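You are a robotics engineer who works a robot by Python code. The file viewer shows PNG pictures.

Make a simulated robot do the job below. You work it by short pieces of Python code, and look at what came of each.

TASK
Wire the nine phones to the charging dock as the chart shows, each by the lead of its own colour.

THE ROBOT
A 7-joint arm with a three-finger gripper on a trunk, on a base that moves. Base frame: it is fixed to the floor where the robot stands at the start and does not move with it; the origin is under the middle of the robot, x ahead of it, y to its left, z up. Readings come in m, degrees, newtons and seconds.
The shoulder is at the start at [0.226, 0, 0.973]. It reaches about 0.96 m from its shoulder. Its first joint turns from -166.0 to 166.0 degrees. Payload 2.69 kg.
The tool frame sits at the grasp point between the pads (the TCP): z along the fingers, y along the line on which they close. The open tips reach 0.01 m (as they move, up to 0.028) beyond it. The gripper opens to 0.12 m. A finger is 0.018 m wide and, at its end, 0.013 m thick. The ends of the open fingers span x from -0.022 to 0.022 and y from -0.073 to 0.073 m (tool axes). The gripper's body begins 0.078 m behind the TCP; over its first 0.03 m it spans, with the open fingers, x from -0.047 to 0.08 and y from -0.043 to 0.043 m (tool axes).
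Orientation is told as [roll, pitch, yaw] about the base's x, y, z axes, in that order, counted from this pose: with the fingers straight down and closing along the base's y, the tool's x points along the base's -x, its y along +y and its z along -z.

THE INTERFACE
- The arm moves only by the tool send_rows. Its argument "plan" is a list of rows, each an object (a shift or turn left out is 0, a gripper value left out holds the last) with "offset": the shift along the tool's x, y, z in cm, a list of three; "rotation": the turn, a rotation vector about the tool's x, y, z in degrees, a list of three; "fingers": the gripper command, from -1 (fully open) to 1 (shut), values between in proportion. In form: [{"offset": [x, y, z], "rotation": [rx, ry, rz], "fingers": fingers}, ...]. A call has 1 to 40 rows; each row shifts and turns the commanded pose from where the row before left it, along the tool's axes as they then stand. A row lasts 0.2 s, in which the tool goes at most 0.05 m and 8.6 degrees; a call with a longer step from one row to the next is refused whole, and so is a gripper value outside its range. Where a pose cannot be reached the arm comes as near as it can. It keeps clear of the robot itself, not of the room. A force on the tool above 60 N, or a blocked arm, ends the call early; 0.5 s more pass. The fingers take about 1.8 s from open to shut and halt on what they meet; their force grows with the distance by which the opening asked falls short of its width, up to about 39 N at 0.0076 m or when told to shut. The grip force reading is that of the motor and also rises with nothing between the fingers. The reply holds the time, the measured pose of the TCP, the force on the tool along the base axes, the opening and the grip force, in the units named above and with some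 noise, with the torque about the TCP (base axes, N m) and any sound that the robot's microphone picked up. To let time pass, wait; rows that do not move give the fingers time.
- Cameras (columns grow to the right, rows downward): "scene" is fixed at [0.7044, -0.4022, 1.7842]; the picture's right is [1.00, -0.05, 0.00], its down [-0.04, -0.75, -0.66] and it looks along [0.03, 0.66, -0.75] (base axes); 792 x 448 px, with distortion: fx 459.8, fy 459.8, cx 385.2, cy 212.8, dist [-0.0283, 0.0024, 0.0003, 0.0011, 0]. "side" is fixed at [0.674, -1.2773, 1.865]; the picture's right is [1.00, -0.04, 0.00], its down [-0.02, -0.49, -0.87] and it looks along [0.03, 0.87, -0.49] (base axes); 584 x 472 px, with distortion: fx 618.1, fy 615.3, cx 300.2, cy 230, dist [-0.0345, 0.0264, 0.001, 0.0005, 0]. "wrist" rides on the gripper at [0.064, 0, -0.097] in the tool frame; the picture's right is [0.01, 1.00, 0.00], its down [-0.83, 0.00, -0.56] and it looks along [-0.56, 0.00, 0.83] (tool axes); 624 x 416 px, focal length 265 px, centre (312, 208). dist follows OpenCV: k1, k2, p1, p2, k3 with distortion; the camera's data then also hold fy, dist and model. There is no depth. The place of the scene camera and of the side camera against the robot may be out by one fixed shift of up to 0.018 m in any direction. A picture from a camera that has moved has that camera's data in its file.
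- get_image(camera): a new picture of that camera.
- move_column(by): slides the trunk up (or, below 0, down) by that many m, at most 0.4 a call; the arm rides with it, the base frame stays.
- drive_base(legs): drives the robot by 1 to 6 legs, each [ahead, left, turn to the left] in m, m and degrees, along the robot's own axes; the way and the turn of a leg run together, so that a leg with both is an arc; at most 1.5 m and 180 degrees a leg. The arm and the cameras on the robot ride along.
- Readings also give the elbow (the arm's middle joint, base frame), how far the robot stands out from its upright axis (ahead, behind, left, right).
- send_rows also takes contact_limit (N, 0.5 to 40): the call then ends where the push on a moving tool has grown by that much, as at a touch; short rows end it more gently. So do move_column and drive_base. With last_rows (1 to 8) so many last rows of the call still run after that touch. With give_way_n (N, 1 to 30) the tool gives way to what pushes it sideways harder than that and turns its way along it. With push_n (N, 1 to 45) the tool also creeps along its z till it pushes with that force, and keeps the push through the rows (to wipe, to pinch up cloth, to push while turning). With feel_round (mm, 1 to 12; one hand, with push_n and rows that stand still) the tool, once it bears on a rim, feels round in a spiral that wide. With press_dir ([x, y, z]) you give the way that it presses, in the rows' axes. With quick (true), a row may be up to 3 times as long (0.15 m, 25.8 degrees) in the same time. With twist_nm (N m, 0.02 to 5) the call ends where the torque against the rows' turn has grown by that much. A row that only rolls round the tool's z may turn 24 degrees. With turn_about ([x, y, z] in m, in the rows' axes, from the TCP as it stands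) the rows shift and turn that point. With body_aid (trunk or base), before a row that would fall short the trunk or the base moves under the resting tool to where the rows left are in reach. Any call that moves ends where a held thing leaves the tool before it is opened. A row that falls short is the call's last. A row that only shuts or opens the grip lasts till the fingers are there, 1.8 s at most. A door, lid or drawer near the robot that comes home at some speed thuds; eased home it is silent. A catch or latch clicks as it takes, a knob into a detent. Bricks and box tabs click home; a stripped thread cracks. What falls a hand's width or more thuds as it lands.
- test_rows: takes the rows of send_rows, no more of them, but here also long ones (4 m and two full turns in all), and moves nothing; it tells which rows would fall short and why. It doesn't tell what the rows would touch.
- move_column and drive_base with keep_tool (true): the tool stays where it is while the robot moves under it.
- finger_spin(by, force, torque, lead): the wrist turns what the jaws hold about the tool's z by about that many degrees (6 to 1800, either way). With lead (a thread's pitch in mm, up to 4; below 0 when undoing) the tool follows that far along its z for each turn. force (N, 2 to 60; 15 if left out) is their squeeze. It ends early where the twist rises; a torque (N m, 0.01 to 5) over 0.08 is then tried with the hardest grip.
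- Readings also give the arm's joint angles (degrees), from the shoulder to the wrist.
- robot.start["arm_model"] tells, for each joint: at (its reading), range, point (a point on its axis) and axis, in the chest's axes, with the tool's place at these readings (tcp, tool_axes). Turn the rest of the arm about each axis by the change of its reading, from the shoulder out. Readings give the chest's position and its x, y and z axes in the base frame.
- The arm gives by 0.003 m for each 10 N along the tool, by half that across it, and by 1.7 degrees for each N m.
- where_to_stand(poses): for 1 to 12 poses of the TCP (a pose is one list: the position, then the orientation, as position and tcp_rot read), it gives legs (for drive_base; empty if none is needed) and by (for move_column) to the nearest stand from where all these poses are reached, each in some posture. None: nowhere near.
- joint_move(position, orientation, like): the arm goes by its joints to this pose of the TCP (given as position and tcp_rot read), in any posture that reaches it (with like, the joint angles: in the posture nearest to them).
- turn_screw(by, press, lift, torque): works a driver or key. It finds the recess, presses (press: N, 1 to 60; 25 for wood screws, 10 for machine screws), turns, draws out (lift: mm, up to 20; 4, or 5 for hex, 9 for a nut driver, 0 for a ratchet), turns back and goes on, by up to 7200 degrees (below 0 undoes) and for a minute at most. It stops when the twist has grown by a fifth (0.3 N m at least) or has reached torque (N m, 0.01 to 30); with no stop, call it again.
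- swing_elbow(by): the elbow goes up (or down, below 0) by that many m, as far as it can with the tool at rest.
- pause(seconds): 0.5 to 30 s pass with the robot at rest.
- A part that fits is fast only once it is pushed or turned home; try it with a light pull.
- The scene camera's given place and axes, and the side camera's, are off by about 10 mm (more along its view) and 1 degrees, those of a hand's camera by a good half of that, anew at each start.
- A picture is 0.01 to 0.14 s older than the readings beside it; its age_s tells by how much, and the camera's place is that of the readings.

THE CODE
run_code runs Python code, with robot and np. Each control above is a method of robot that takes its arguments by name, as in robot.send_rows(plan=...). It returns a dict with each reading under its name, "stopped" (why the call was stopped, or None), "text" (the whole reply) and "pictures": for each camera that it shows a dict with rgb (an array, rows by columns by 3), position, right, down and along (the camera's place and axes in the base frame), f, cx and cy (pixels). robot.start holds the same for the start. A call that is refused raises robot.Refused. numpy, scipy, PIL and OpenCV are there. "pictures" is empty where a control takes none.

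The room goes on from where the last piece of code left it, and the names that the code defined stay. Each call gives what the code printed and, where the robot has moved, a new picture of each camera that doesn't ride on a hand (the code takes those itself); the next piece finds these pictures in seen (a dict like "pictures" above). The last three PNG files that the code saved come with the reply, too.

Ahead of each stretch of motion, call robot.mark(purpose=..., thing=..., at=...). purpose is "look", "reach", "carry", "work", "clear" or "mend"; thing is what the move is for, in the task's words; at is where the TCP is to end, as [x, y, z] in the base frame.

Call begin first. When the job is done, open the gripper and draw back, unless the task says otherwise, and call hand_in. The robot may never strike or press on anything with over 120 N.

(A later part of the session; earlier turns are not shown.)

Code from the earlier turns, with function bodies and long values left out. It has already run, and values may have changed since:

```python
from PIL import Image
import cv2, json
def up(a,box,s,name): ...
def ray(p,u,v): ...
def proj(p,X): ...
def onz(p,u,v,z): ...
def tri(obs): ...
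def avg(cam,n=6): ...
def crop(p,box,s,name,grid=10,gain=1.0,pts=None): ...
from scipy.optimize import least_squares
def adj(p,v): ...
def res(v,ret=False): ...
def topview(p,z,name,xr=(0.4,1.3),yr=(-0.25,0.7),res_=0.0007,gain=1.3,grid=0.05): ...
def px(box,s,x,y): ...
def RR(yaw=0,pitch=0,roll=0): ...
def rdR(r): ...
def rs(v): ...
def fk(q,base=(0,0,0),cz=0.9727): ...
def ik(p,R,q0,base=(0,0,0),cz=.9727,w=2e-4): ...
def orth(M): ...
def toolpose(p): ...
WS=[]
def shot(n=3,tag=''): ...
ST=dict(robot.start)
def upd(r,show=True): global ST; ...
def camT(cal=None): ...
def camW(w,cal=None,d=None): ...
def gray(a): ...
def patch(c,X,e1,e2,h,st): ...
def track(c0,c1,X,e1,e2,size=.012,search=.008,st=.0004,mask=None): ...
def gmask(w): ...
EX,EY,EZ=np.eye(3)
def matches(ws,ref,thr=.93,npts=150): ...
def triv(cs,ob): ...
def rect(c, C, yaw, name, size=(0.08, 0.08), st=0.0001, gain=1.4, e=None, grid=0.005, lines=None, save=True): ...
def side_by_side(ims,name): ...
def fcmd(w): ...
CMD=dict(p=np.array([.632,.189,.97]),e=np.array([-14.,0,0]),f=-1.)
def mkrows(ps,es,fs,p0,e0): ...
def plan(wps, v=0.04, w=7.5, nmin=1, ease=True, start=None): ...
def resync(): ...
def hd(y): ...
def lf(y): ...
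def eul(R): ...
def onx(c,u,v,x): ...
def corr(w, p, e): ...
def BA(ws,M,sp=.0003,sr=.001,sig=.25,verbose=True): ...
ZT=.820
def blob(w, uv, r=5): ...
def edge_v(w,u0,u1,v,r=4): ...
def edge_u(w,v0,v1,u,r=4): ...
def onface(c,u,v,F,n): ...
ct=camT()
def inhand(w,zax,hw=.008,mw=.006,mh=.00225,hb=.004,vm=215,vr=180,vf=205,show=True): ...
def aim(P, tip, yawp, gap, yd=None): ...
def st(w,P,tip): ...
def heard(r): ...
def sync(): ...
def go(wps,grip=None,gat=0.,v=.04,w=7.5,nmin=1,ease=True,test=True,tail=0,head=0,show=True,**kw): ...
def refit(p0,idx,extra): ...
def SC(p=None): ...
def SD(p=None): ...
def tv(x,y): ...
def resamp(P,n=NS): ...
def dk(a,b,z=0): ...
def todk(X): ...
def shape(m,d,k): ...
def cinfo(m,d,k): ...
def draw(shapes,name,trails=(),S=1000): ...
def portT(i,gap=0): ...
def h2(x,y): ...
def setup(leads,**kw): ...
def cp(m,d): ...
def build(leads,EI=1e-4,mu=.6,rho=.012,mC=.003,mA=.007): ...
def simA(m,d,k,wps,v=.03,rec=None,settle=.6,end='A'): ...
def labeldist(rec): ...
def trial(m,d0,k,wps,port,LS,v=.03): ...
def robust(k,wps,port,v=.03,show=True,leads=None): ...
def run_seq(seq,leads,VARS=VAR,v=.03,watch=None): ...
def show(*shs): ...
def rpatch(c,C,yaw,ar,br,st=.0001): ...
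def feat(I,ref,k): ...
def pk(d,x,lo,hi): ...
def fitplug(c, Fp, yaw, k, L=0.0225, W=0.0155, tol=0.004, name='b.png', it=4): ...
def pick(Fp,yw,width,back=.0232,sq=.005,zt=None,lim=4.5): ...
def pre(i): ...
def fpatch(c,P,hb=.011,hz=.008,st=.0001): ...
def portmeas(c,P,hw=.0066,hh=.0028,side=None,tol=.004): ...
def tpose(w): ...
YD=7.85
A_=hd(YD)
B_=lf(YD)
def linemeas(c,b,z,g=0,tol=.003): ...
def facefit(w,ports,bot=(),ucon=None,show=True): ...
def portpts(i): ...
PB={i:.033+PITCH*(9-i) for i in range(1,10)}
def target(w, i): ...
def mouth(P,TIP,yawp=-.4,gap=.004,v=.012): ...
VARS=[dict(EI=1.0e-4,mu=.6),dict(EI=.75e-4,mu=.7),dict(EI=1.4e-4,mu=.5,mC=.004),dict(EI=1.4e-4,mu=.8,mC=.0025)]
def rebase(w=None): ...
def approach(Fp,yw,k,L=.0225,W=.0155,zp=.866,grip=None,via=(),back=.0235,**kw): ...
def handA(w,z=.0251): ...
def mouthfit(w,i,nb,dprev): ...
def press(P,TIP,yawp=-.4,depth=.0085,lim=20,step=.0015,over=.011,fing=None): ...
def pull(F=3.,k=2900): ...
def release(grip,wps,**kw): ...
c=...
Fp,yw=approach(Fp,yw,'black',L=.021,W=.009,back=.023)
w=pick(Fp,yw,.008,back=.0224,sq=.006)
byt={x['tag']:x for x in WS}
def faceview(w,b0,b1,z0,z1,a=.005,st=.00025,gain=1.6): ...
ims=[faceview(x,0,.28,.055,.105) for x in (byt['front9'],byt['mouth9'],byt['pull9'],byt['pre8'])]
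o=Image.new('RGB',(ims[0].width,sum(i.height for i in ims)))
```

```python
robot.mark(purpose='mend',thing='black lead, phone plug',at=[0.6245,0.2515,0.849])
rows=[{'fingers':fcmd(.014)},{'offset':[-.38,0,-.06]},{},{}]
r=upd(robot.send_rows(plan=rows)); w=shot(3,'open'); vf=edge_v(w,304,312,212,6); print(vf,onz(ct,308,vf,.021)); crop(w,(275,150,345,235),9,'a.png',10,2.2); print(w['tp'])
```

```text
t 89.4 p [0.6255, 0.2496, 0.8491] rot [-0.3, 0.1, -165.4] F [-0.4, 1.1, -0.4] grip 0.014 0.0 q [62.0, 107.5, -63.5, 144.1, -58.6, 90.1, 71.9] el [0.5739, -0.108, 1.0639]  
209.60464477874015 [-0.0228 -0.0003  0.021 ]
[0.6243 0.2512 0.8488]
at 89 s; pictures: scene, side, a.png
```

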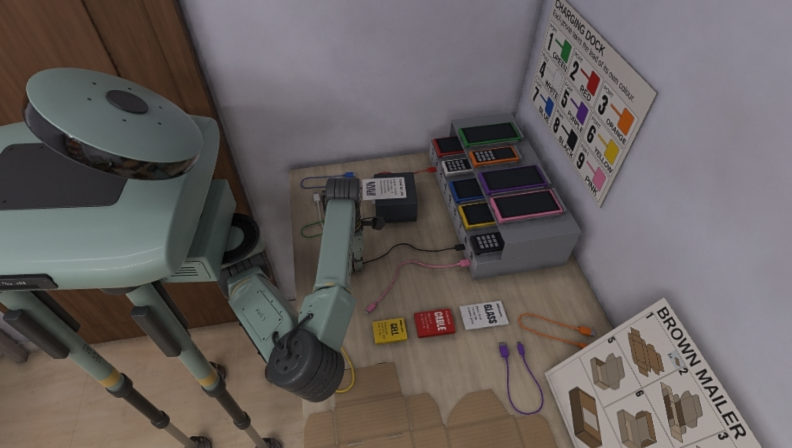

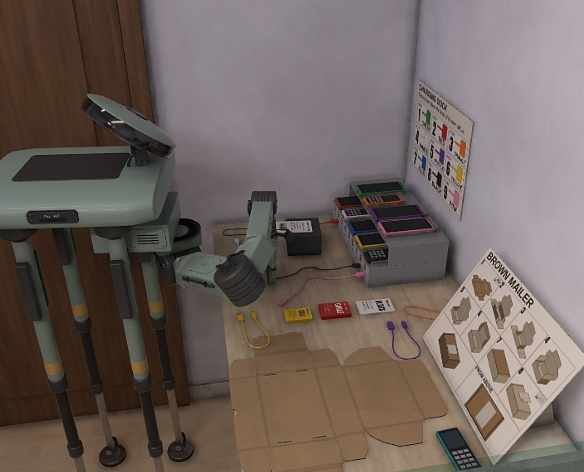

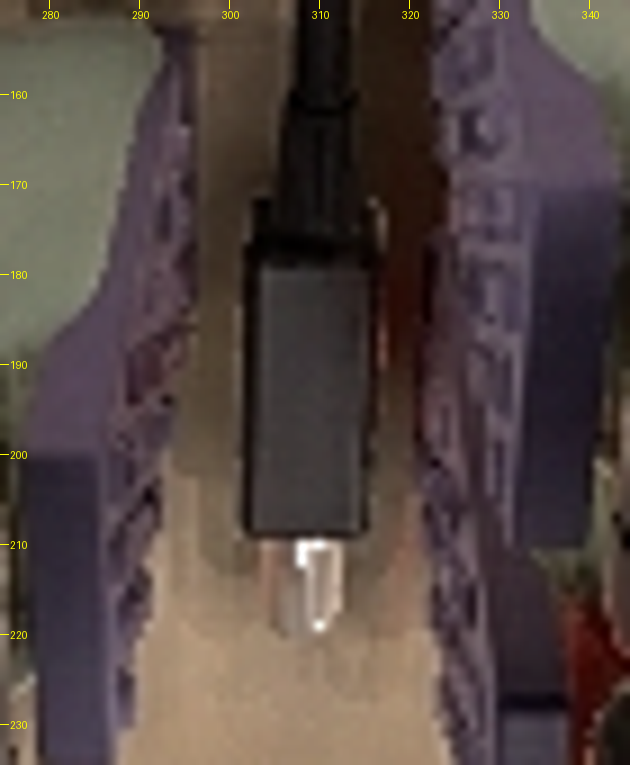

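```python
r=upd(robot.send_rows(plan=[{'fingers':fcmd(.003)},{}])); w=shot(4,'grip'); rebase(); crop(w,(275,150,345,235),8,'a.png',10,2.2); print(w['tp'])
def ringfit(c,P,kind,tol=.004):
    # socket centre on the plane through P, by its bright rim
    G,z,b=fpatch(c,P,.0065+tol+.002,.0045+tol+.002,st=.0001); res_=np.linalg.norm(P-c['position'])/265
    zz,bb=np.meshgrid(np.arange(-55,56)*.0001,np.arange(-75,76)*.0001,indexing='ij')
    T=(np.hypot(zz,bb)<.0033) if kind=='round' else (np.abs(zz)<.0018)&(np.abs(bb)<.0047)
    O=(np.hypot(zz,bb)<.0042) if kind=='round' else (np.abs(zz)<.0026)&(np.abs(bb)<.0055)
    K=(O&~T)/(O&~T).sum()-T/T.sum(); K=cv2.GaussianBlur(K.astype(np.float32),(0,0),res_/.0001*.4)
    m=cv2.matchTemplate(G.astype(np.float32),K,cv2.TM_CCORR); i,j=np.unravel_index(m.argmax(),m.shape)
    return P+EZ*z[i+55]+B_*b[j+75],m.max()
SK={'black':(.0452,'round'),'yellow':(.1355,'c'),'blue':(.225,'c'),'white':(.308,'round'),'red':(.408,'c')}
def visible(w,X_,mg=6):
    u,v=proj(camW(w),X_)
    if not(mg+4<u<620-mg and 5<v<322-mg): return False
    a=w['grip']*950
    if w['grip']>.1: m=gmask(w).astype(np.uint8)
    else:
        m=np.zeros((416,624),np.uint8)
        cv2.fillPoly(m,[np.array([[310-a,150],[308-a,200],[301-a,236],[279-a,255],[252-a*.5,326],[172,326],[245-a,222],[245-a,195],[272-a,190],[283-a,150]],np.int32),
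          np.array([[308+a,126],[306+a,200],[312+a,258],[326+a,278],[340+a,326],[545,345],[505,308],[468,305],[378+a,190],[376+a,165],[338+a,126]],np.int32)],1)
    return not m[int(v)-3:int(v)+4,int(u)-mg:int(u)+mg+1].any()
views=[x for x in WS if x['tag'] in('start','drive1','hover_pinkA','front9','mouth9','over_black','apex','pre2','h','pre8','mouth','pull9') and abs(eul(x['tR'])[0])<30]
for x in views:
    x.pop('d',None); x['g']=np.array([-.0028,.0005,.0005]); ps_=[i for i in (1,3,4,5,6,7) if visible(x,dk(0,PB[i],.0267),11)]
    if len(ps_)>=2:
        try: facefit(x,ps_,show=False); print(x['tag'],ps_,x['d'])
        except Exception as e: print('fail',x['tag'])
for k,(b,kind) in SK.items():
    ob=[]
    for x in views:
        if 'd' in x and visible(x,dk(.005,b,.0745),9):
            c=camW(x); Pp,s=ringfit(c,dk(.005,b,.0745),kind); o,d=ray(c,*proj(c,Pp)); ob.append((c,*proj(c,Pp)))
            print('  ',k,x['tag'],np.round(todk(Pp)[1]*1000,1),np.round((Pp[2]-ZT)*1000,1),'slope %.2f lat %.2f'%(-d[2]/(d@A_),d@B_/(d@A_)),round(s))
    X_,e=tri(ob); print(k,todk(X_),X_[2]-ZT)
```

```text
t 90.4 p [0.6255, 0.2496, 0.849] rot [-0.3, 0.1, -165.3] F [0.1, 0.7, -0.5] grip 0.0093 26.9 q [62.0, 107.5, -63.5, 144.1, -58.6, 90.1, 71.9] el [0.5739, -0.108, 1.0639]  
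[0.6243 0.2512 0.8488]
start [3, 4] [ 0.0012 -0.0008 -0.001  -0.0005  0.     -0.    ]
drive1 [1, 3, 4, 5, 6, 7] [ 0.0055  0.0006 -0.0038  0.0007  0.0001 -0.0009]
front9 [5, 6] [ 0.0019  0.0011 -0.0016 -0.001  -0.0001  0.0007]
mouth9 [6, 7] [ 0.0013  0.0006 -0.001   0.0005  0.0001 -0.0009]
pull9 [6, 7] [ 0.0026 -0.0001 -0.0009  0.0007  0.0001 -0.0013]
over_black [1, 3, 4] [ 0.0012  0.0003 -0.0014  0.0011  0.0002 -0.0016]
h [1, 3, 4] [ 0.0036  0.0011 -0.0028 -0.0013 -0.0002 -0.    ]
apex [6, 7] [ 0.0015 -0.0024  0.      0.     -0.0001 -0.0001]
pre2 [4, 5, 6] [ 0.0025 -0.0022  0.0005  0.0004  0.     -0.0011]
mouth [4, 5] [ 0.0024 -0.0025  0.0006  0.0014  0.0002 -0.0016]
h [1, 3, 4, 7] [ 0.0027 -0.0009 -0.0006 -0.0004 -0.0001 -0.0033]
pre8 [4, 5, 6] [ 0.0027 -0.0001 -0.0014  0.0002  0.     -0.0014]
mouth [5, 6] [ 0.0034 -0.0002 -0.0006 -0.0004 -0.0001  0.0002]
h [1, 3] [ 0.0032  0.0003 -0.0035 -0.0007 -0.0001 -0.0006]
   black front9 45.8 75.0 slope 0.73 lat 0.10 25
   black mouth9 45.3 74.8 slope 0.78 lat 0.13 19
   black apex 50.0 71.9 slope 0.90 lat -1.00 10
   black h 45.7 73.8 slope 0.97 lat -0.20 10
black [0.0094 0.0459] 0.07022056652421793
   yellow mouth9 135.5 74.0 slope 0.79 lat 1.01 43
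   yellow pull9 135.6 73.9 slope 0.87 lat 1.09 42
   yellow apex 133.1 74.3 slope 0.90 lat -0.75 26
yellow [0.0036 0.134 ] 0.07523231277004172
   blue drive1 223.7 74.0 slope 0.68 lat 0.03 12
   blue pre2 221.6 74.3 slope 0.80 lat -1.18 40
   blue pre8 225.2 74.0 slope 0.78 lat 1.20 37
   blue mouth 225.5 74.0 slope 0.76 lat 1.37 40
blue [0.0035 0.2235] 0.07523046094934083
   white drive1 312.9 75.2 slope 0.68 lat 0.22 40
   white over_black 312.9 74.6 slope 0.98 lat 1.07 37
   white h 312.9 74.6 slope 0.99 lat 1.08 36
   white h 312.9 74.7 slope 0.96 lat 1.22 29
   white h 312.9 74.3 slope 0.97 lat 0.93 38
white [0.0049 0.3128] 0.07475441353849366
   red over_black 404.5 73.3 slope 0.99 lat 1.52 7
   red h 404.0 73.4 slope 0.99 lat 1.53 17
   red apex 403.3 73.9 slope 0.90 lat 0.06 15
   red h 403.8 73.3 slope 0.97 lat 1.31 9
red [0.0045 0.4033] 0.07397353956837094
at 90 s; pictures: scene, side, a.png
```

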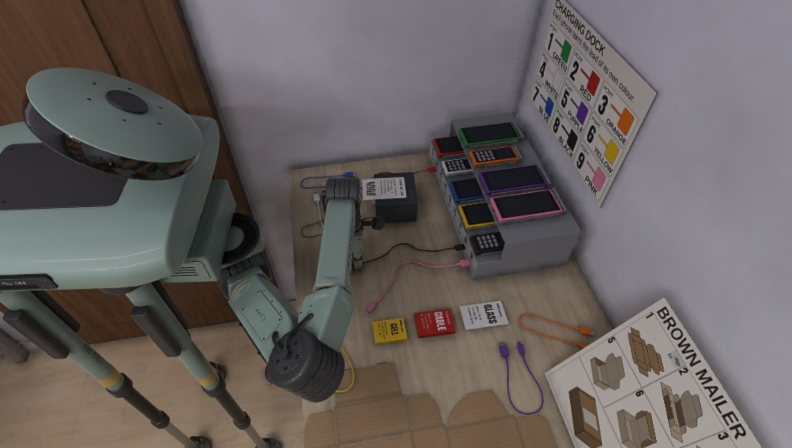

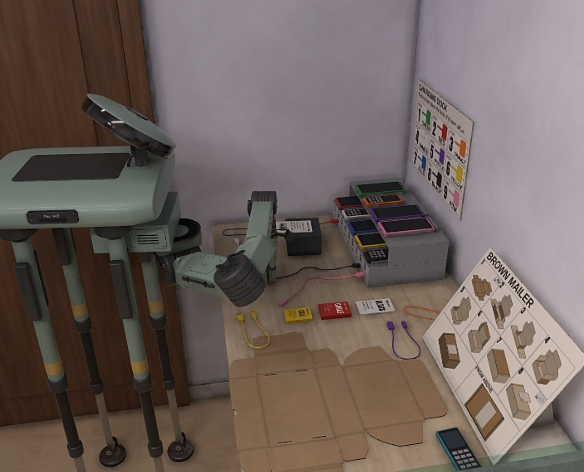

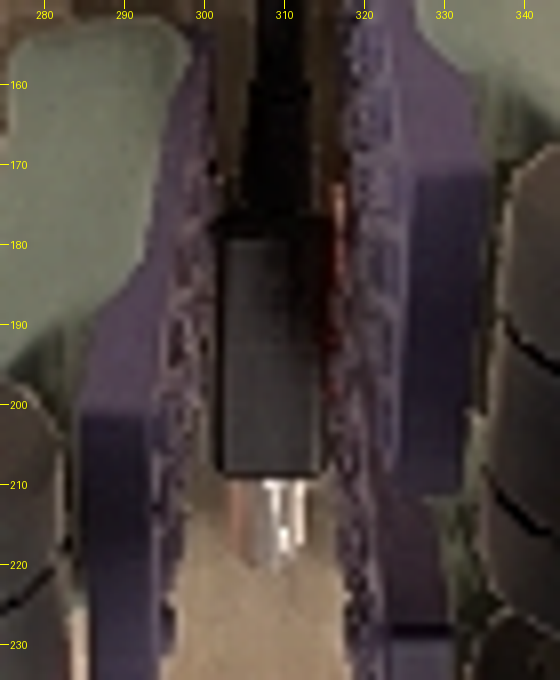

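```python
SOCK={'black':(.004,.0455,.0757),'yellow':(.0036,.134,.0752),'blue':(.0036,.2235,.0752),'white':(.0043,.3125,.0754),'red':(.0036,.4033,.075)}
DOFF=np.array([-.0027,0,.0008])
def preS(k,gap=.022,up=.012): return (dk(*SOCK[k])+DOFF-A_*(.033+gap)+[0,0,.025+up],YD)
robot.mark(purpose='carry',thing='black lead to black phone',at=[float(x) for x in preS('black',-.009,0)[0]])
r=go([([.635,.247,.895],-152),([.70,.205,.95],-95),([.79,.205,.955],-28),preS('black')],v=.03,w=8.3)
w=shot(4,'preS'); print(w['tp'],eul(w['tR'])); crop(w,(0,0,624,416),2,'a.png',0,1.2); crop(w,(275,185,345,255),10,'b.png',10,2.2)
```

```text
t 95.4 p [0.8614, 0.2357, 0.9325] rot [-0.2, 0.3, 7.8] F [0.2, 0.2, -0.9] grip 0.0093 27.5 q [44.2, 107.4, -71.3, 96.4, -69.7, 105.9, -129.8] el [0.6519, -0.0358, 1.0606]  
[0.8617 0.2352 0.932 ] [ 7.7892  0.2583 -0.2115]
at 95 s; pictures: scene, side, a.png, b.png
```

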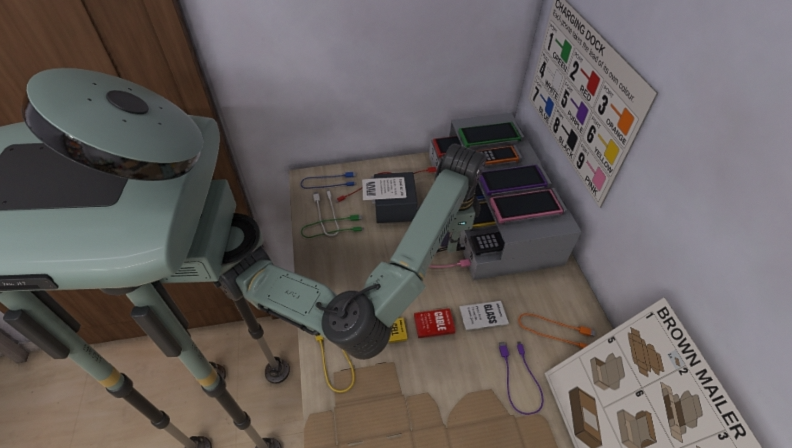

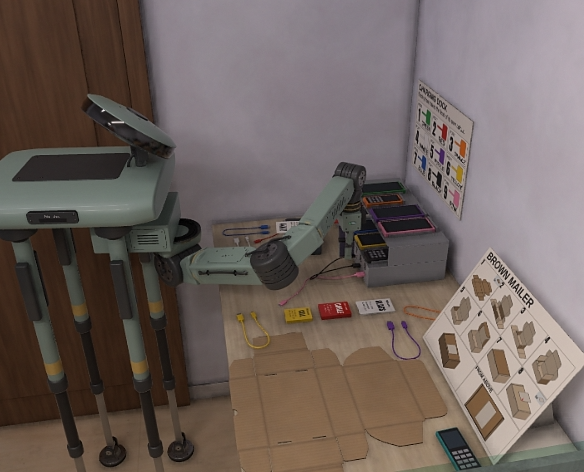

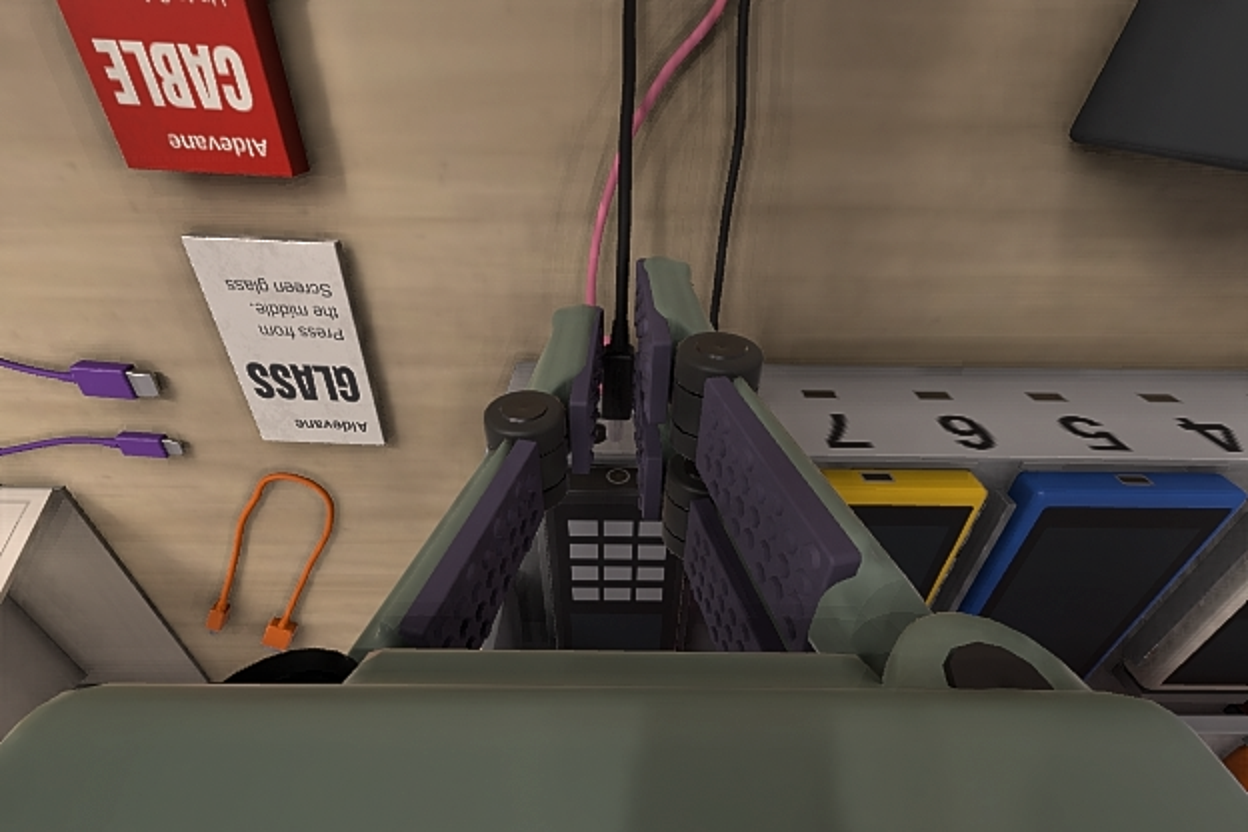

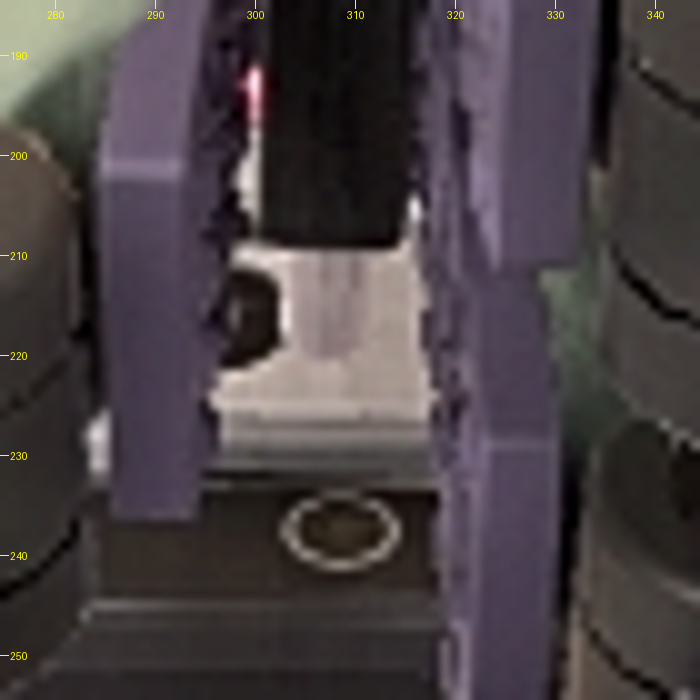

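```python
def sockfit(w,k,ports,others=(),own=True,g=None,tol=.004):
    w.pop('d',None); w['g']=DOFF if g is None else g; c=camW(w); ob=[]
    for i in ports:
        Pp,wd,ht=portmeas(c,dk(0,PB[i],.0267)+w['g']); ob.append((dk(0,PB[i],.0267),proj(c,Pp),.25))
    for j in list(others)+([k] if own else []):
        Pp,s=ringfit(c,dk(*SOCK[j])+w['g'],'round' if j in('black','white','orange') else 'c',tol); ob.append((dk(*SOCK[j]),proj(c,Pp),.4 if j!=k else .3))
    def f(v):
        q=camW(w,d=v); return np.concatenate([(proj(q,X_)-uv)/s for X_,uv,s in ob]+[(v[:3]+w['g'])/.003,v[3:]/.003])
    o=least_squares(f,np.zeros(6),x_scale=.001); w['d']=o.x; c=camW(w); Ps=dk(*SOCK[k])
    if own: Ps=onface(c,*ob[-1][1],Ps,A_)
    p,R=tpose(w); print('d',o.x,'res',np.round(o.fun[:2*len(ob)],1),'sock',todk(Ps),Ps[2]-ZT)
    return w['tp']+w['tR']@(R.T@(Ps-p))
def sockpts(P,kind):
    if kind=='round': return [P+.0037*(B_*np.cos(t)+EZ*np.sin(t)) for t in np.arange(4)*np.pi/2]
    return [P+B_*s*.005+EZ*t*.0022 for s in(-1,1) for t in(-1,1)]
def rawcam(w): return camW(w,d=np.zeros(6))
w=WS[-1]; P=sockfit(w,'black',[7,6,5,4],['yellow','blue']); print(P)
print(onz(ct,307.3,220.3,.0249-.001)); TIP=[-.0335,-.0007,.0249]; dprev=w['d'].copy()
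w=mouth(P,TIP,yawp=-.9,gap=.005); P2=sockfit(w,'black',[7,6,5],['yellow','blue'],own=False,g=-dprev[:3]); print(st(w,P2,TIP))
crop(w,(285,195,335,240),14,'a.png',10,2.5,pts=proj(rawcam(w),sockpts(P2,'round')))
```

```text
d [ 0.0023  0.0003 -0.0019  0.0016  0.001  -0.0002] res [-0.5 -0.4 -0.6 -0.7  0.2 -0.2  0.2  0.7 -0.8  0.   0.6  0.3  1.   0.3] sock [0.004  0.0453] 0.0756157472306439
[0.9161 0.2429 0.8975]
[-0.0327 -0.0006  0.0239]
t 96.1 p [0.8781, 0.2367, 0.9222] rot [0.4, -0.1, 8.8] F [-0.6, -0.3, 0.3] grip 0.0093 27.1 q [43.0, 106.4, -72.6, 94.3, -71.6, 105.0, -132.3] el [0.6601, -0.0323, 1.0533]  
tip-port (array([-4.72, -0.21,  0.19]), array([ 8.73, -0.17,  0.33]))
d [ 0.0016 -0.0009 -0.0018  0.0006  0.0005 -0.0001] res [ 0.3 -0.  -0.4 -0.6  0.2  0.4 -0.2  0.3  0.  -0.1] sock [0.004  0.0455] 0.07569999999999999
(array([-5.59, -1.52,  0.18]), array([ 8.73, -0.17,  0.33]))
at 96 s; pictures: scene, side, a.png
```

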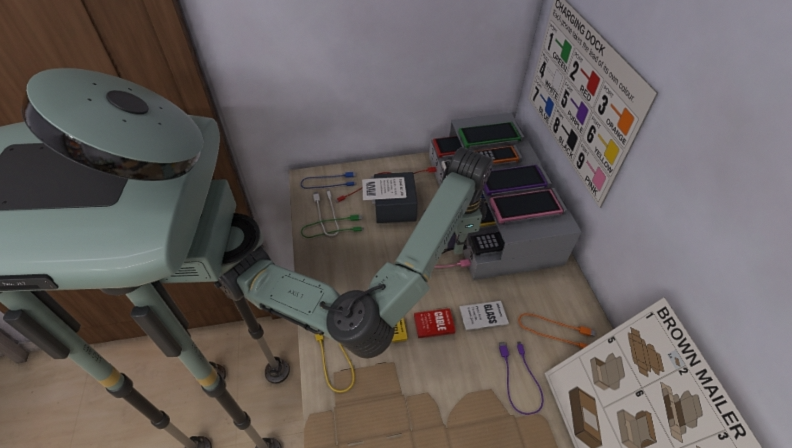

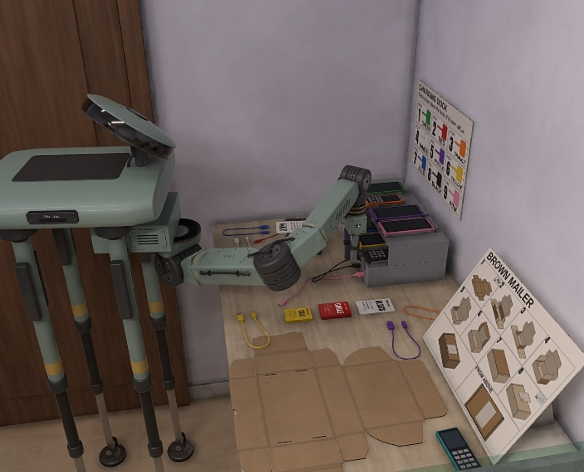

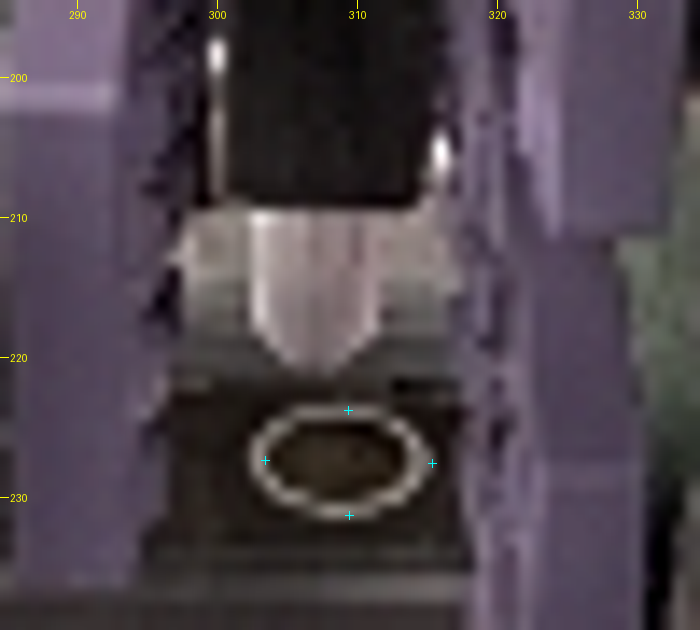

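```python
P=sockfit(w,'black',[7,6,5],['yellow','blue'],own=True,g=-dprev[:3],tol=.002); TIP=[-.0335,-.0008,.0249]; print(st(w,P,TIP))
robot.mark(purpose='work',thing='press black plug into black phone',at=[float(x) for x in preS('black',-.009,0)[0]])
r=press(P,TIP,yawp=-.9,lim=17,over=.010); crop(WS[-1],(270,170,350,260),7,'b.png',10,2.2)
```

```text
d [ 0.002  -0.0005 -0.0021  0.0004  0.0009  0.0008] res [-0.4 -0.4 -0.7 -0.7  0.4  0.5 -0.5  0.3  0.4  0.2  0.7  0.2] sock [0.004  0.0454] 0.07564047174561483
(array([-5.22, -1.16, -0.1 ]), array([ 8.73, -0.17,  0.33]))
t 99.5 p [0.8937, 0.2405, 0.9249] rot [-0.1, 0.7, 8.8] F [-3.4, -2.7, -0.4] grip 0.0093 26.9 q [40.1, 106.8, -74.0, 89.7, -72.2, 106.0, -134.1] el [0.6673, -0.017, 1.0518] STOP stopped in row 15: the force on the tool changed by as much as was asked; the commanded pose now lies on the row's line, as far along as the tool got
['heard: snap'] [-0.12, 0.09, -0.1]
tip-port (array([10.54, -0.23, -0.37]), array([ 8.69,  0.76, -0.07]))
at 100 s; pictures: scene, side, b.png
```

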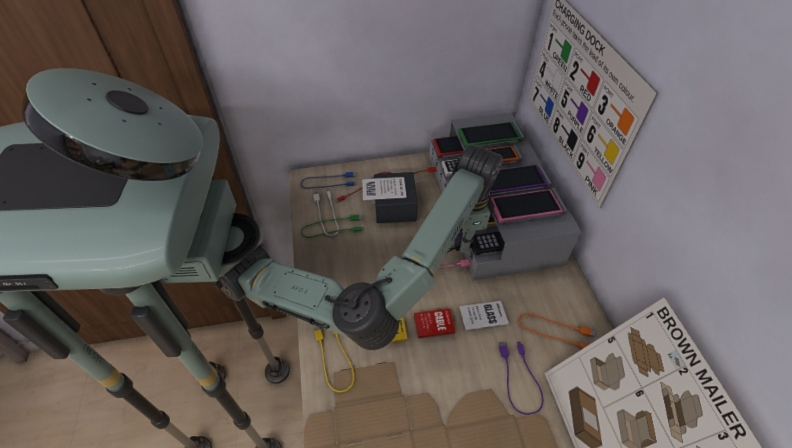

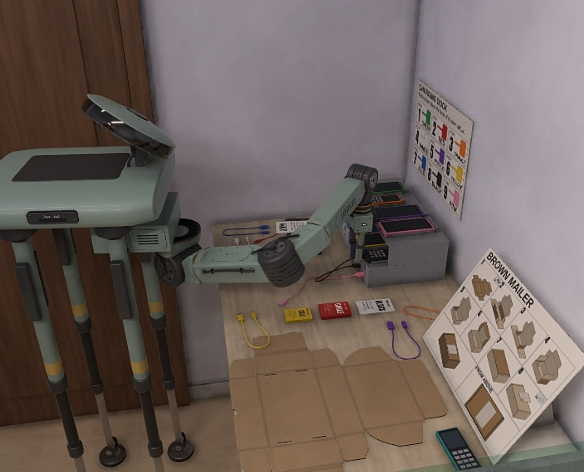

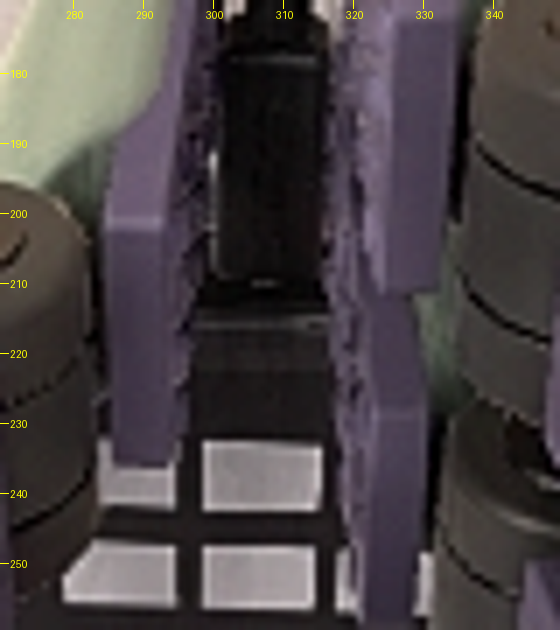

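```python
pull(2.5); crop(WS[-1],(270,170,350,260),5,'b.png',10,2.2); print(st(WS[-1],P,TIP))
out=[]
for wp in [[([.605,.57,.93],None),([.612,.56,1.10],None),([.62,.45,1.135],4),([.635,.29,1.135],8),([.645,.215,1.12],8),([.655,.24,1.075],8),([.70,.30,1.02],8),([.78,.32,.95],YD)],
           [([.605,.57,.93],None),([.612,.56,1.10],None),([.62,.45,1.13],-15),([.635,.29,1.10],-40),([.65,.17,1.08],-25),([.69,.20,1.05],10),([.73,.29,1.00],15),([.79,.32,.95],YD)],
           [([.605,.57,.93],None),([.612,.56,1.10],None),([.62,.45,1.135],4),([.635,.29,1.135],8),([.66,.20,1.135],8),([.67,.225,1.09],15),([.69,.29,1.03],15),([.78,.32,.95],YD)]]:
    s1,_=run_seq([('blue',wp,7)],['blue'],VARS); out.append(s1); print()
side_by_side([draw(s,None).crop((200,250,650,750)) for s in out],'a.png')
```

```text
t 100.8 p [0.8935, 0.241, 0.9242] rot [-0.3, 0.3, 8.7] F [-0.7, 0.3, -0.4] grip 0.0093 27.4 q [40.6, 106.8, -73.8, 90.4, -72.4, 105.7, -134.1] el [0.6681, -0.0197, 1.0504]  
(array([ 9.52, -0.33,  0.33]), array([ 8.78,  0.29, -0.19]))
blue(-0.256 0.029 h-126 u1.0 k0.152)  L 0.043
blue(-0.282 0.049 h-140 u1.0 k0.148)  L 0.048
blue(-0.242 0.029 h-120 u1.0 k0.159)  L 0.055
blue(-0.254 0.043 h-126 u1.0 k0.164)  L 0.045

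blue(-0.285 0.108 h-150 u1.0 k0.184)  L 0.056
blue(-0.291 0.165 h161 u-0.8 k0.138)  L 0.056
blue(-0.265 0.073 h-135 u1.0 k0.179)  L 0.061
blue(-0.249 0.034 h-123 u1.0 k0.160)  L 0.059

blue(-0.246 0.013 h-121 u1.0 k0.144)  L 0.043
blue(-0.266 0.016 h-131 u1.0 k0.133)  L 0.049
blue(-0.242 0.028 h-120 u1.0 k0.159)  L 0.055
blue(-0.256 0.046 h-127 u1.0 k0.165)  L 0.044
at 101 s; pictures: scene, side, b.png, a.png
```

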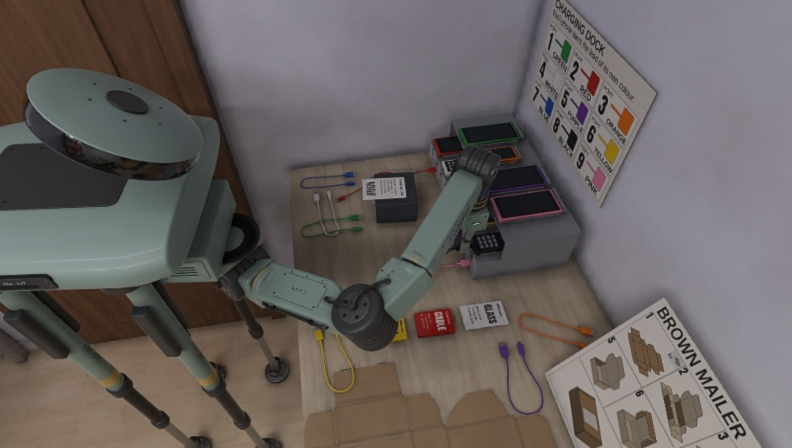

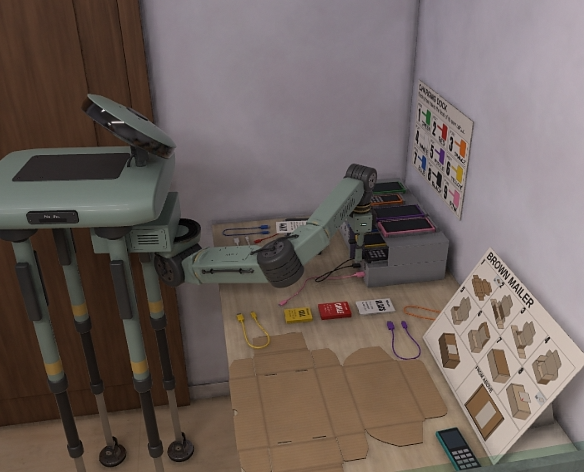

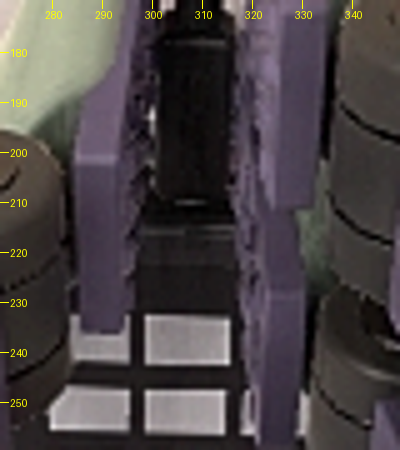

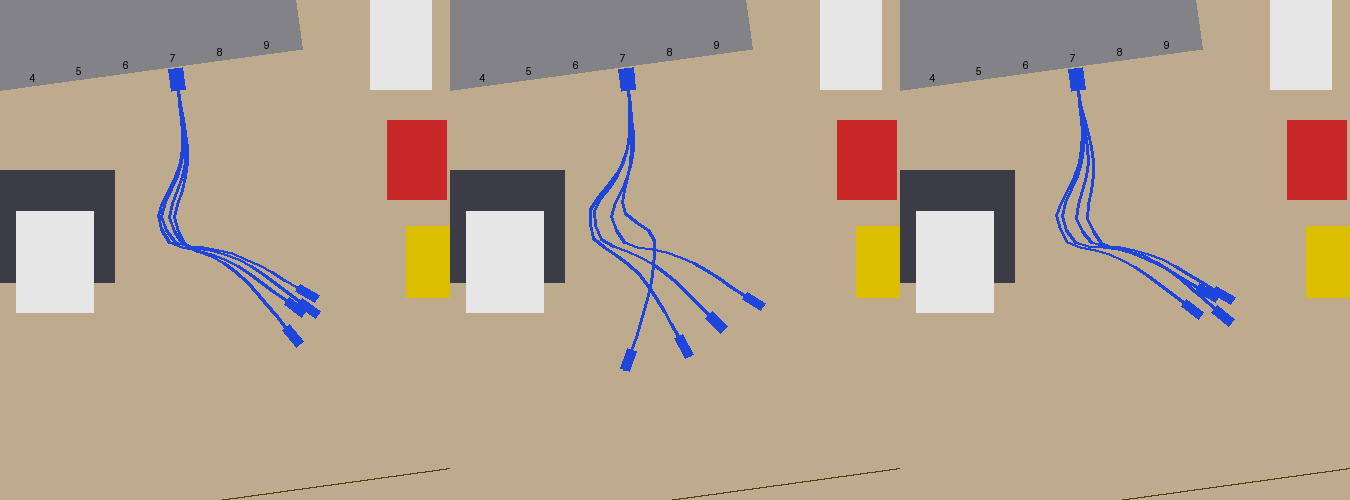

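```python
r=go([(CMD['p']-A_*.0012,None)],v=.0006,ease=False,test=False,tail=2); w=shot(3,'pull'); print(st(w,P,TIP))
side_by_side([Image.fromarray(np.clip(x['rgb'][150:300,240:400]*2.2,0,255).astype(np.uint8)).resize((640,600),Image.BICUBIC) for x in (WS[-3],WS[-1])],'a.png')
```

```text
t 101.7 p [0.8934, 0.2411, 0.9239] rot [-0.2, 0.1, 8.7] F [4.0, 0.1, -1.7] grip 0.0093 27.1 q [40.7, 106.8, -73.7, 90.6, -72.5, 105.6, -133.9] el [0.6681, -0.0197, 1.0504]  
(array([10.18, -1.97, -1.02]), array([ 8.69,  0.08, -0.26]))
at 102 s; pictures: scene, side, a.png
```

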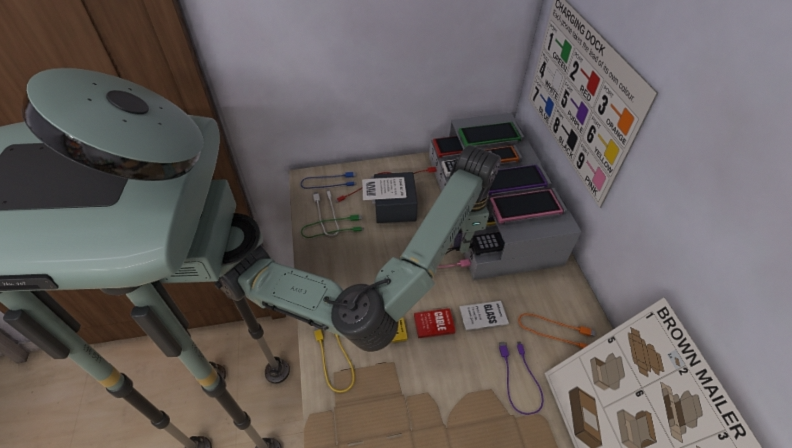

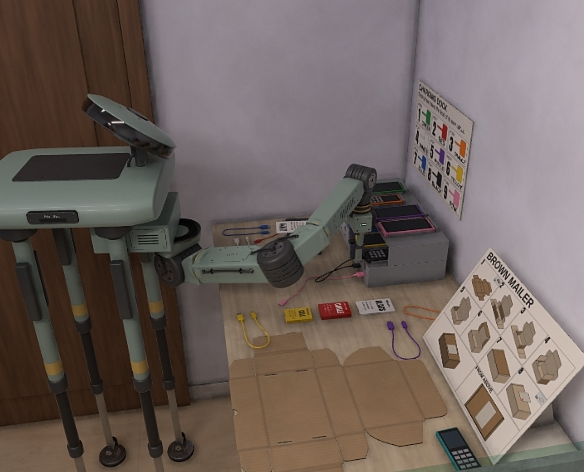

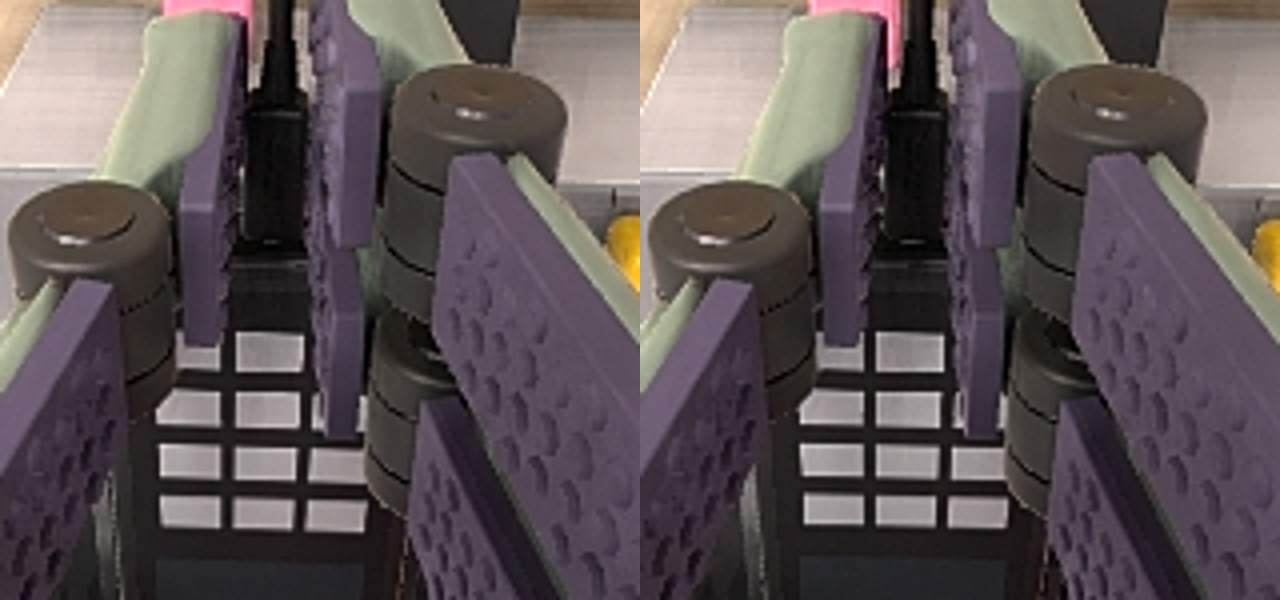

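```python
robot.mark(purpose='clear',thing='black plug in black phone',at=[0.885,0.24,1.02])
r=go([(CMD['p']+[0,0,.02]-A_*.004,YD)],grip=fcmd(.024),head=2,test=False)
r=upd(robot.move_column(by=0.08)); sync()
robot.mark(purpose='reach',thing='blue lead, dock plug',at=[0.602,0.572,0.85])
r=go([([.76,.37,1.01],5),([.63,.53,.98],3),([.603,.568,.935],2)],grip=fcmd(.027)); print(r['stands out'])
w=shot(4,'h'); c=camW(w); crop(w,(0,0,624,416),1.6,'a.png',0,1.2)
Fp,yw=fitplug(c,[.626,.574,ZT+.008],2,'blue',tol=.005); crop(avg('side',3),(260,220,400,320),6,'c.png',20,1.3)
```

```text
t 103.3 p [0.8871, 0.2412, 0.9418] rot [-0.2, 0.1, 7.7] F [-0.2, 0.8, 0.5] grip 0.0241 0.2 q [40.8, 108.3, -72.3, 90.1, -70.9, 107.0, -132.6] el [0.6668, -0.0185, 1.0651]  
t 104.7 p [0.8855, 0.2398, 1.023] rot [-0.2, 0.2, 7.7] F [0.6, -0.6, 0.6] grip 0.0241 0.0 q [40.8, 108.1, -72.3, 90.1, -71.0, 107.0, -132.6] el [0.6643, -0.0196, 1.1425]  
t 108.0 p [0.5988, 0.5692, 0.9389] rot [0.3, -0.2, 2.0] F [0.6, -0.8, 0.7] grip 0.0271 0.1 q [-2.6, 111.1, -80.8, 109.8, -67.4, 90.8, -67.6] el [0.7155, 0.2242, 1.1556]  
OFF by [-0.0042  0.0012  0.0039]
[0.632, 0.306, 0.439, 0.306]
front [0.6231 0.578  0.828 ] yaw 4.6 W 0.0159 L 0.0245 scatter 0.00003
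at 108 s; pictures: scene, side, a.png, b.png, c.png
```

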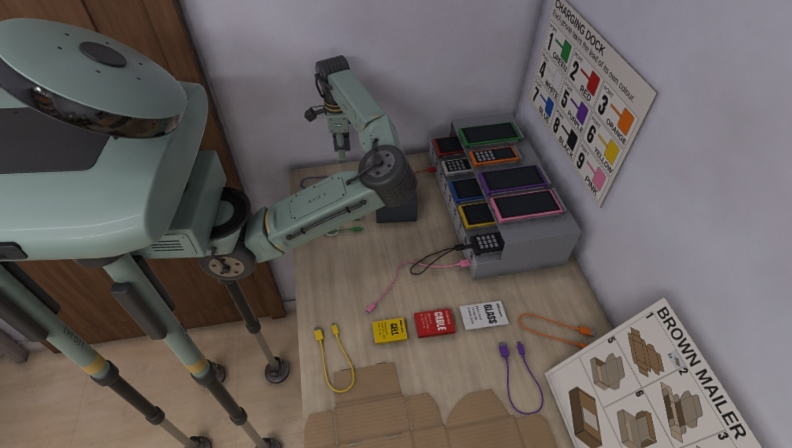

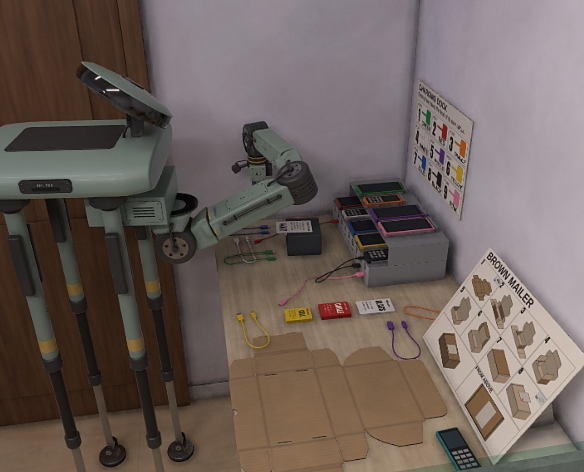

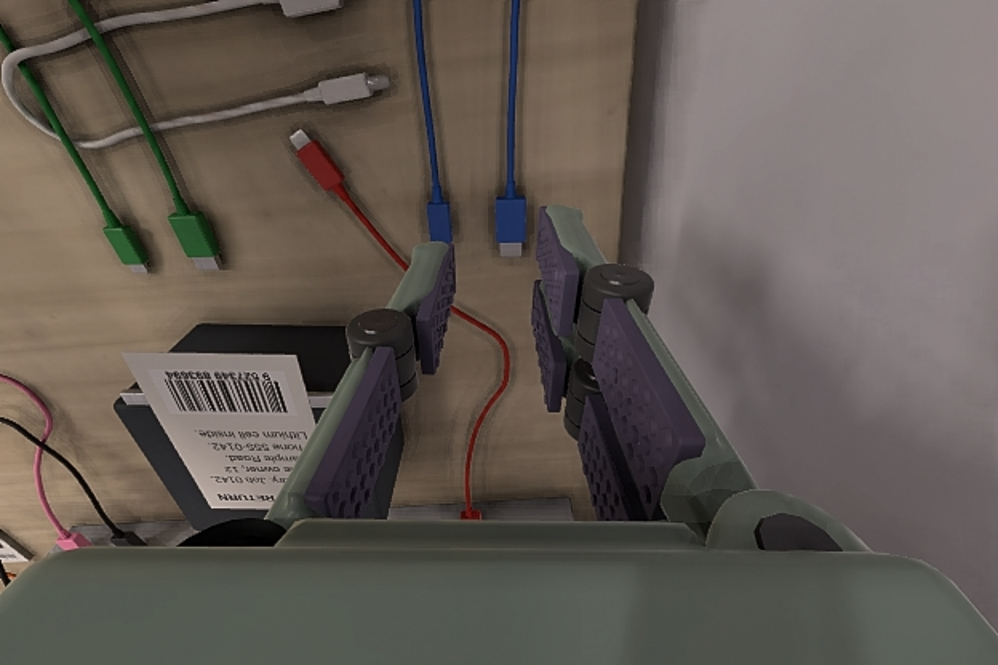

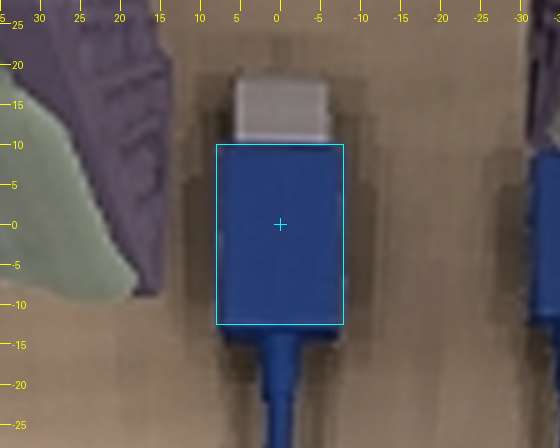

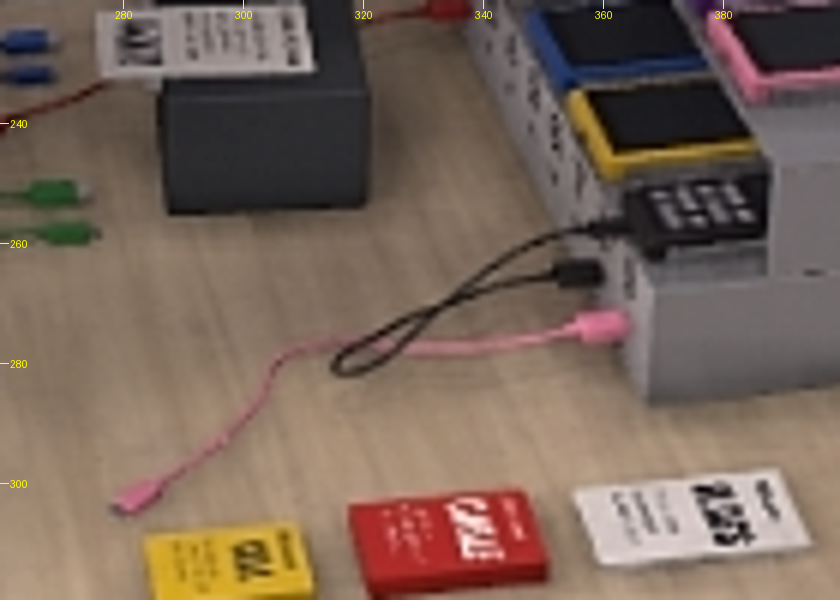

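```python
def pick(Fp,yw,k,width,L=.0225,W=.0155,H=.008,back=.0233,sq=.005,lim=4.5,zt=None):
    w=WS[-1]; yw+=360*round((CMD['e'][0]-yw)/360)
    g=Fp-hd(yw)*back; g[2]=(zt or ZT)+.0281+.005
    p,e=corr(w,g,yw)
    ps,es=plan([(p,e)],v=.005,w=4,ease=False,nmin=2); ps=list(ps);es=list(es)
    for j in range(1,8): ps.append(p-[0,0,.0015*j]); es.append(e)
    r=upd(robot.send_rows(plan=mkrows(ps,es,[None]*len(ps),CMD['p'],CMD['e']),contact_limit=lim))
    w=shot(3,'touch'); CMD['e']=e; CMD['p']=np.r_[p[:2],w['tp'][2]]
    c=camW(w); z=w['tp'][2]-.0281-.0003+H; F2=Fp.copy(); F2[2]=z
    F2,y2=fitplug(c,F2,yw,k,L,W,tol=.003,name=None); t=w['tR'].T@(F2-w['tp']); print('front in hand',t,'yaw',round(y2-eul(w['tR'])[0],1))
    dx=t[0]+back; rows=[]
    if not r['stopped']: print('NO TOUCH'); return w
    if abs(dx)>.001:
        rows=[{'offset':[float(dx*100),0,-.04]},{}]; CMD['p']=CMD['p']+RR(*e)@[dx,0,-.0004]
    r=upd(robot.send_rows(plan=rows+[{'fingers':fcmd(width-sq)},{}])); z0=w['tp'][2]
    w=shot(4,'grip'); w['lift']=.0004 if rows else 0.; return w
Fp,yw=approach(Fp,yw,'blue',zp=.863); print(ST['stands out'])
w=pick(Fp,yw,'blue',.016); crop(w,(260,135,360,245),6,'a.png',10,2.2); TIP=handA(w,.0245+w['lift']); print(TIP)
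```

```text
t 109.1 p [0.5998, 0.5811, 0.8616] rot [0.0, 0.3, 4.8] F [0.5, -0.5, 1.0] grip 0.0271 0.0 q [-5.1, 105.5, -88.9, 111.2, -74.9, 85.4, -68.8] el [0.7281, 0.2421, 1.1156]  
OFF by [ 0.0001  0.005  -0.0014]
front [0.6219 0.5782 0.828 ] yaw 5.6 W 0.0159 L 0.0256 scatter 0.00013
[0.641, 0.306, 0.453, 0.306]
t 111.3 p [0.6004, 0.5735, 0.8488] rot [-0.1, -0.2, 5.4] F [0.4, 0.3, 1.3] grip 0.0271 0.1 q [-4.1, 104.8, -90.0, 112.9, -76.4, 84.3, -68.9] el [0.7243, 0.2338, 1.1119] STOP stopped in row 9: the force on the tool changed by as much as was asked; the commanded pose now lies on the row's line, as far along as the tool got
front [0.6222 0.5776 0.827 ] yaw 4.7 W 0.0162 L 0.0258 scatter 0.00010
front in hand [-0.0216  0.0029  0.0204] yaw -0.7
t 112.7 p [0.5979, 0.5738, 0.8488] rot [-0.1, -0.2, 5.4] F [0.3, -0.3, 0.0] grip 0.0167 18.7 q [-4.3, 104.8, -90.0, 113.1, -76.4, 84.3, -68.5] el [0.7316, 0.2369, 1.1106]  
front v 211.8 x -0.0243 metal y -0.0006
[np.float64(-0.03351076632998297), np.float64(-0.0005785501427559912), 0.024900000000000002]
at 113 s; pictures: scene, side, b.png, a.png
```

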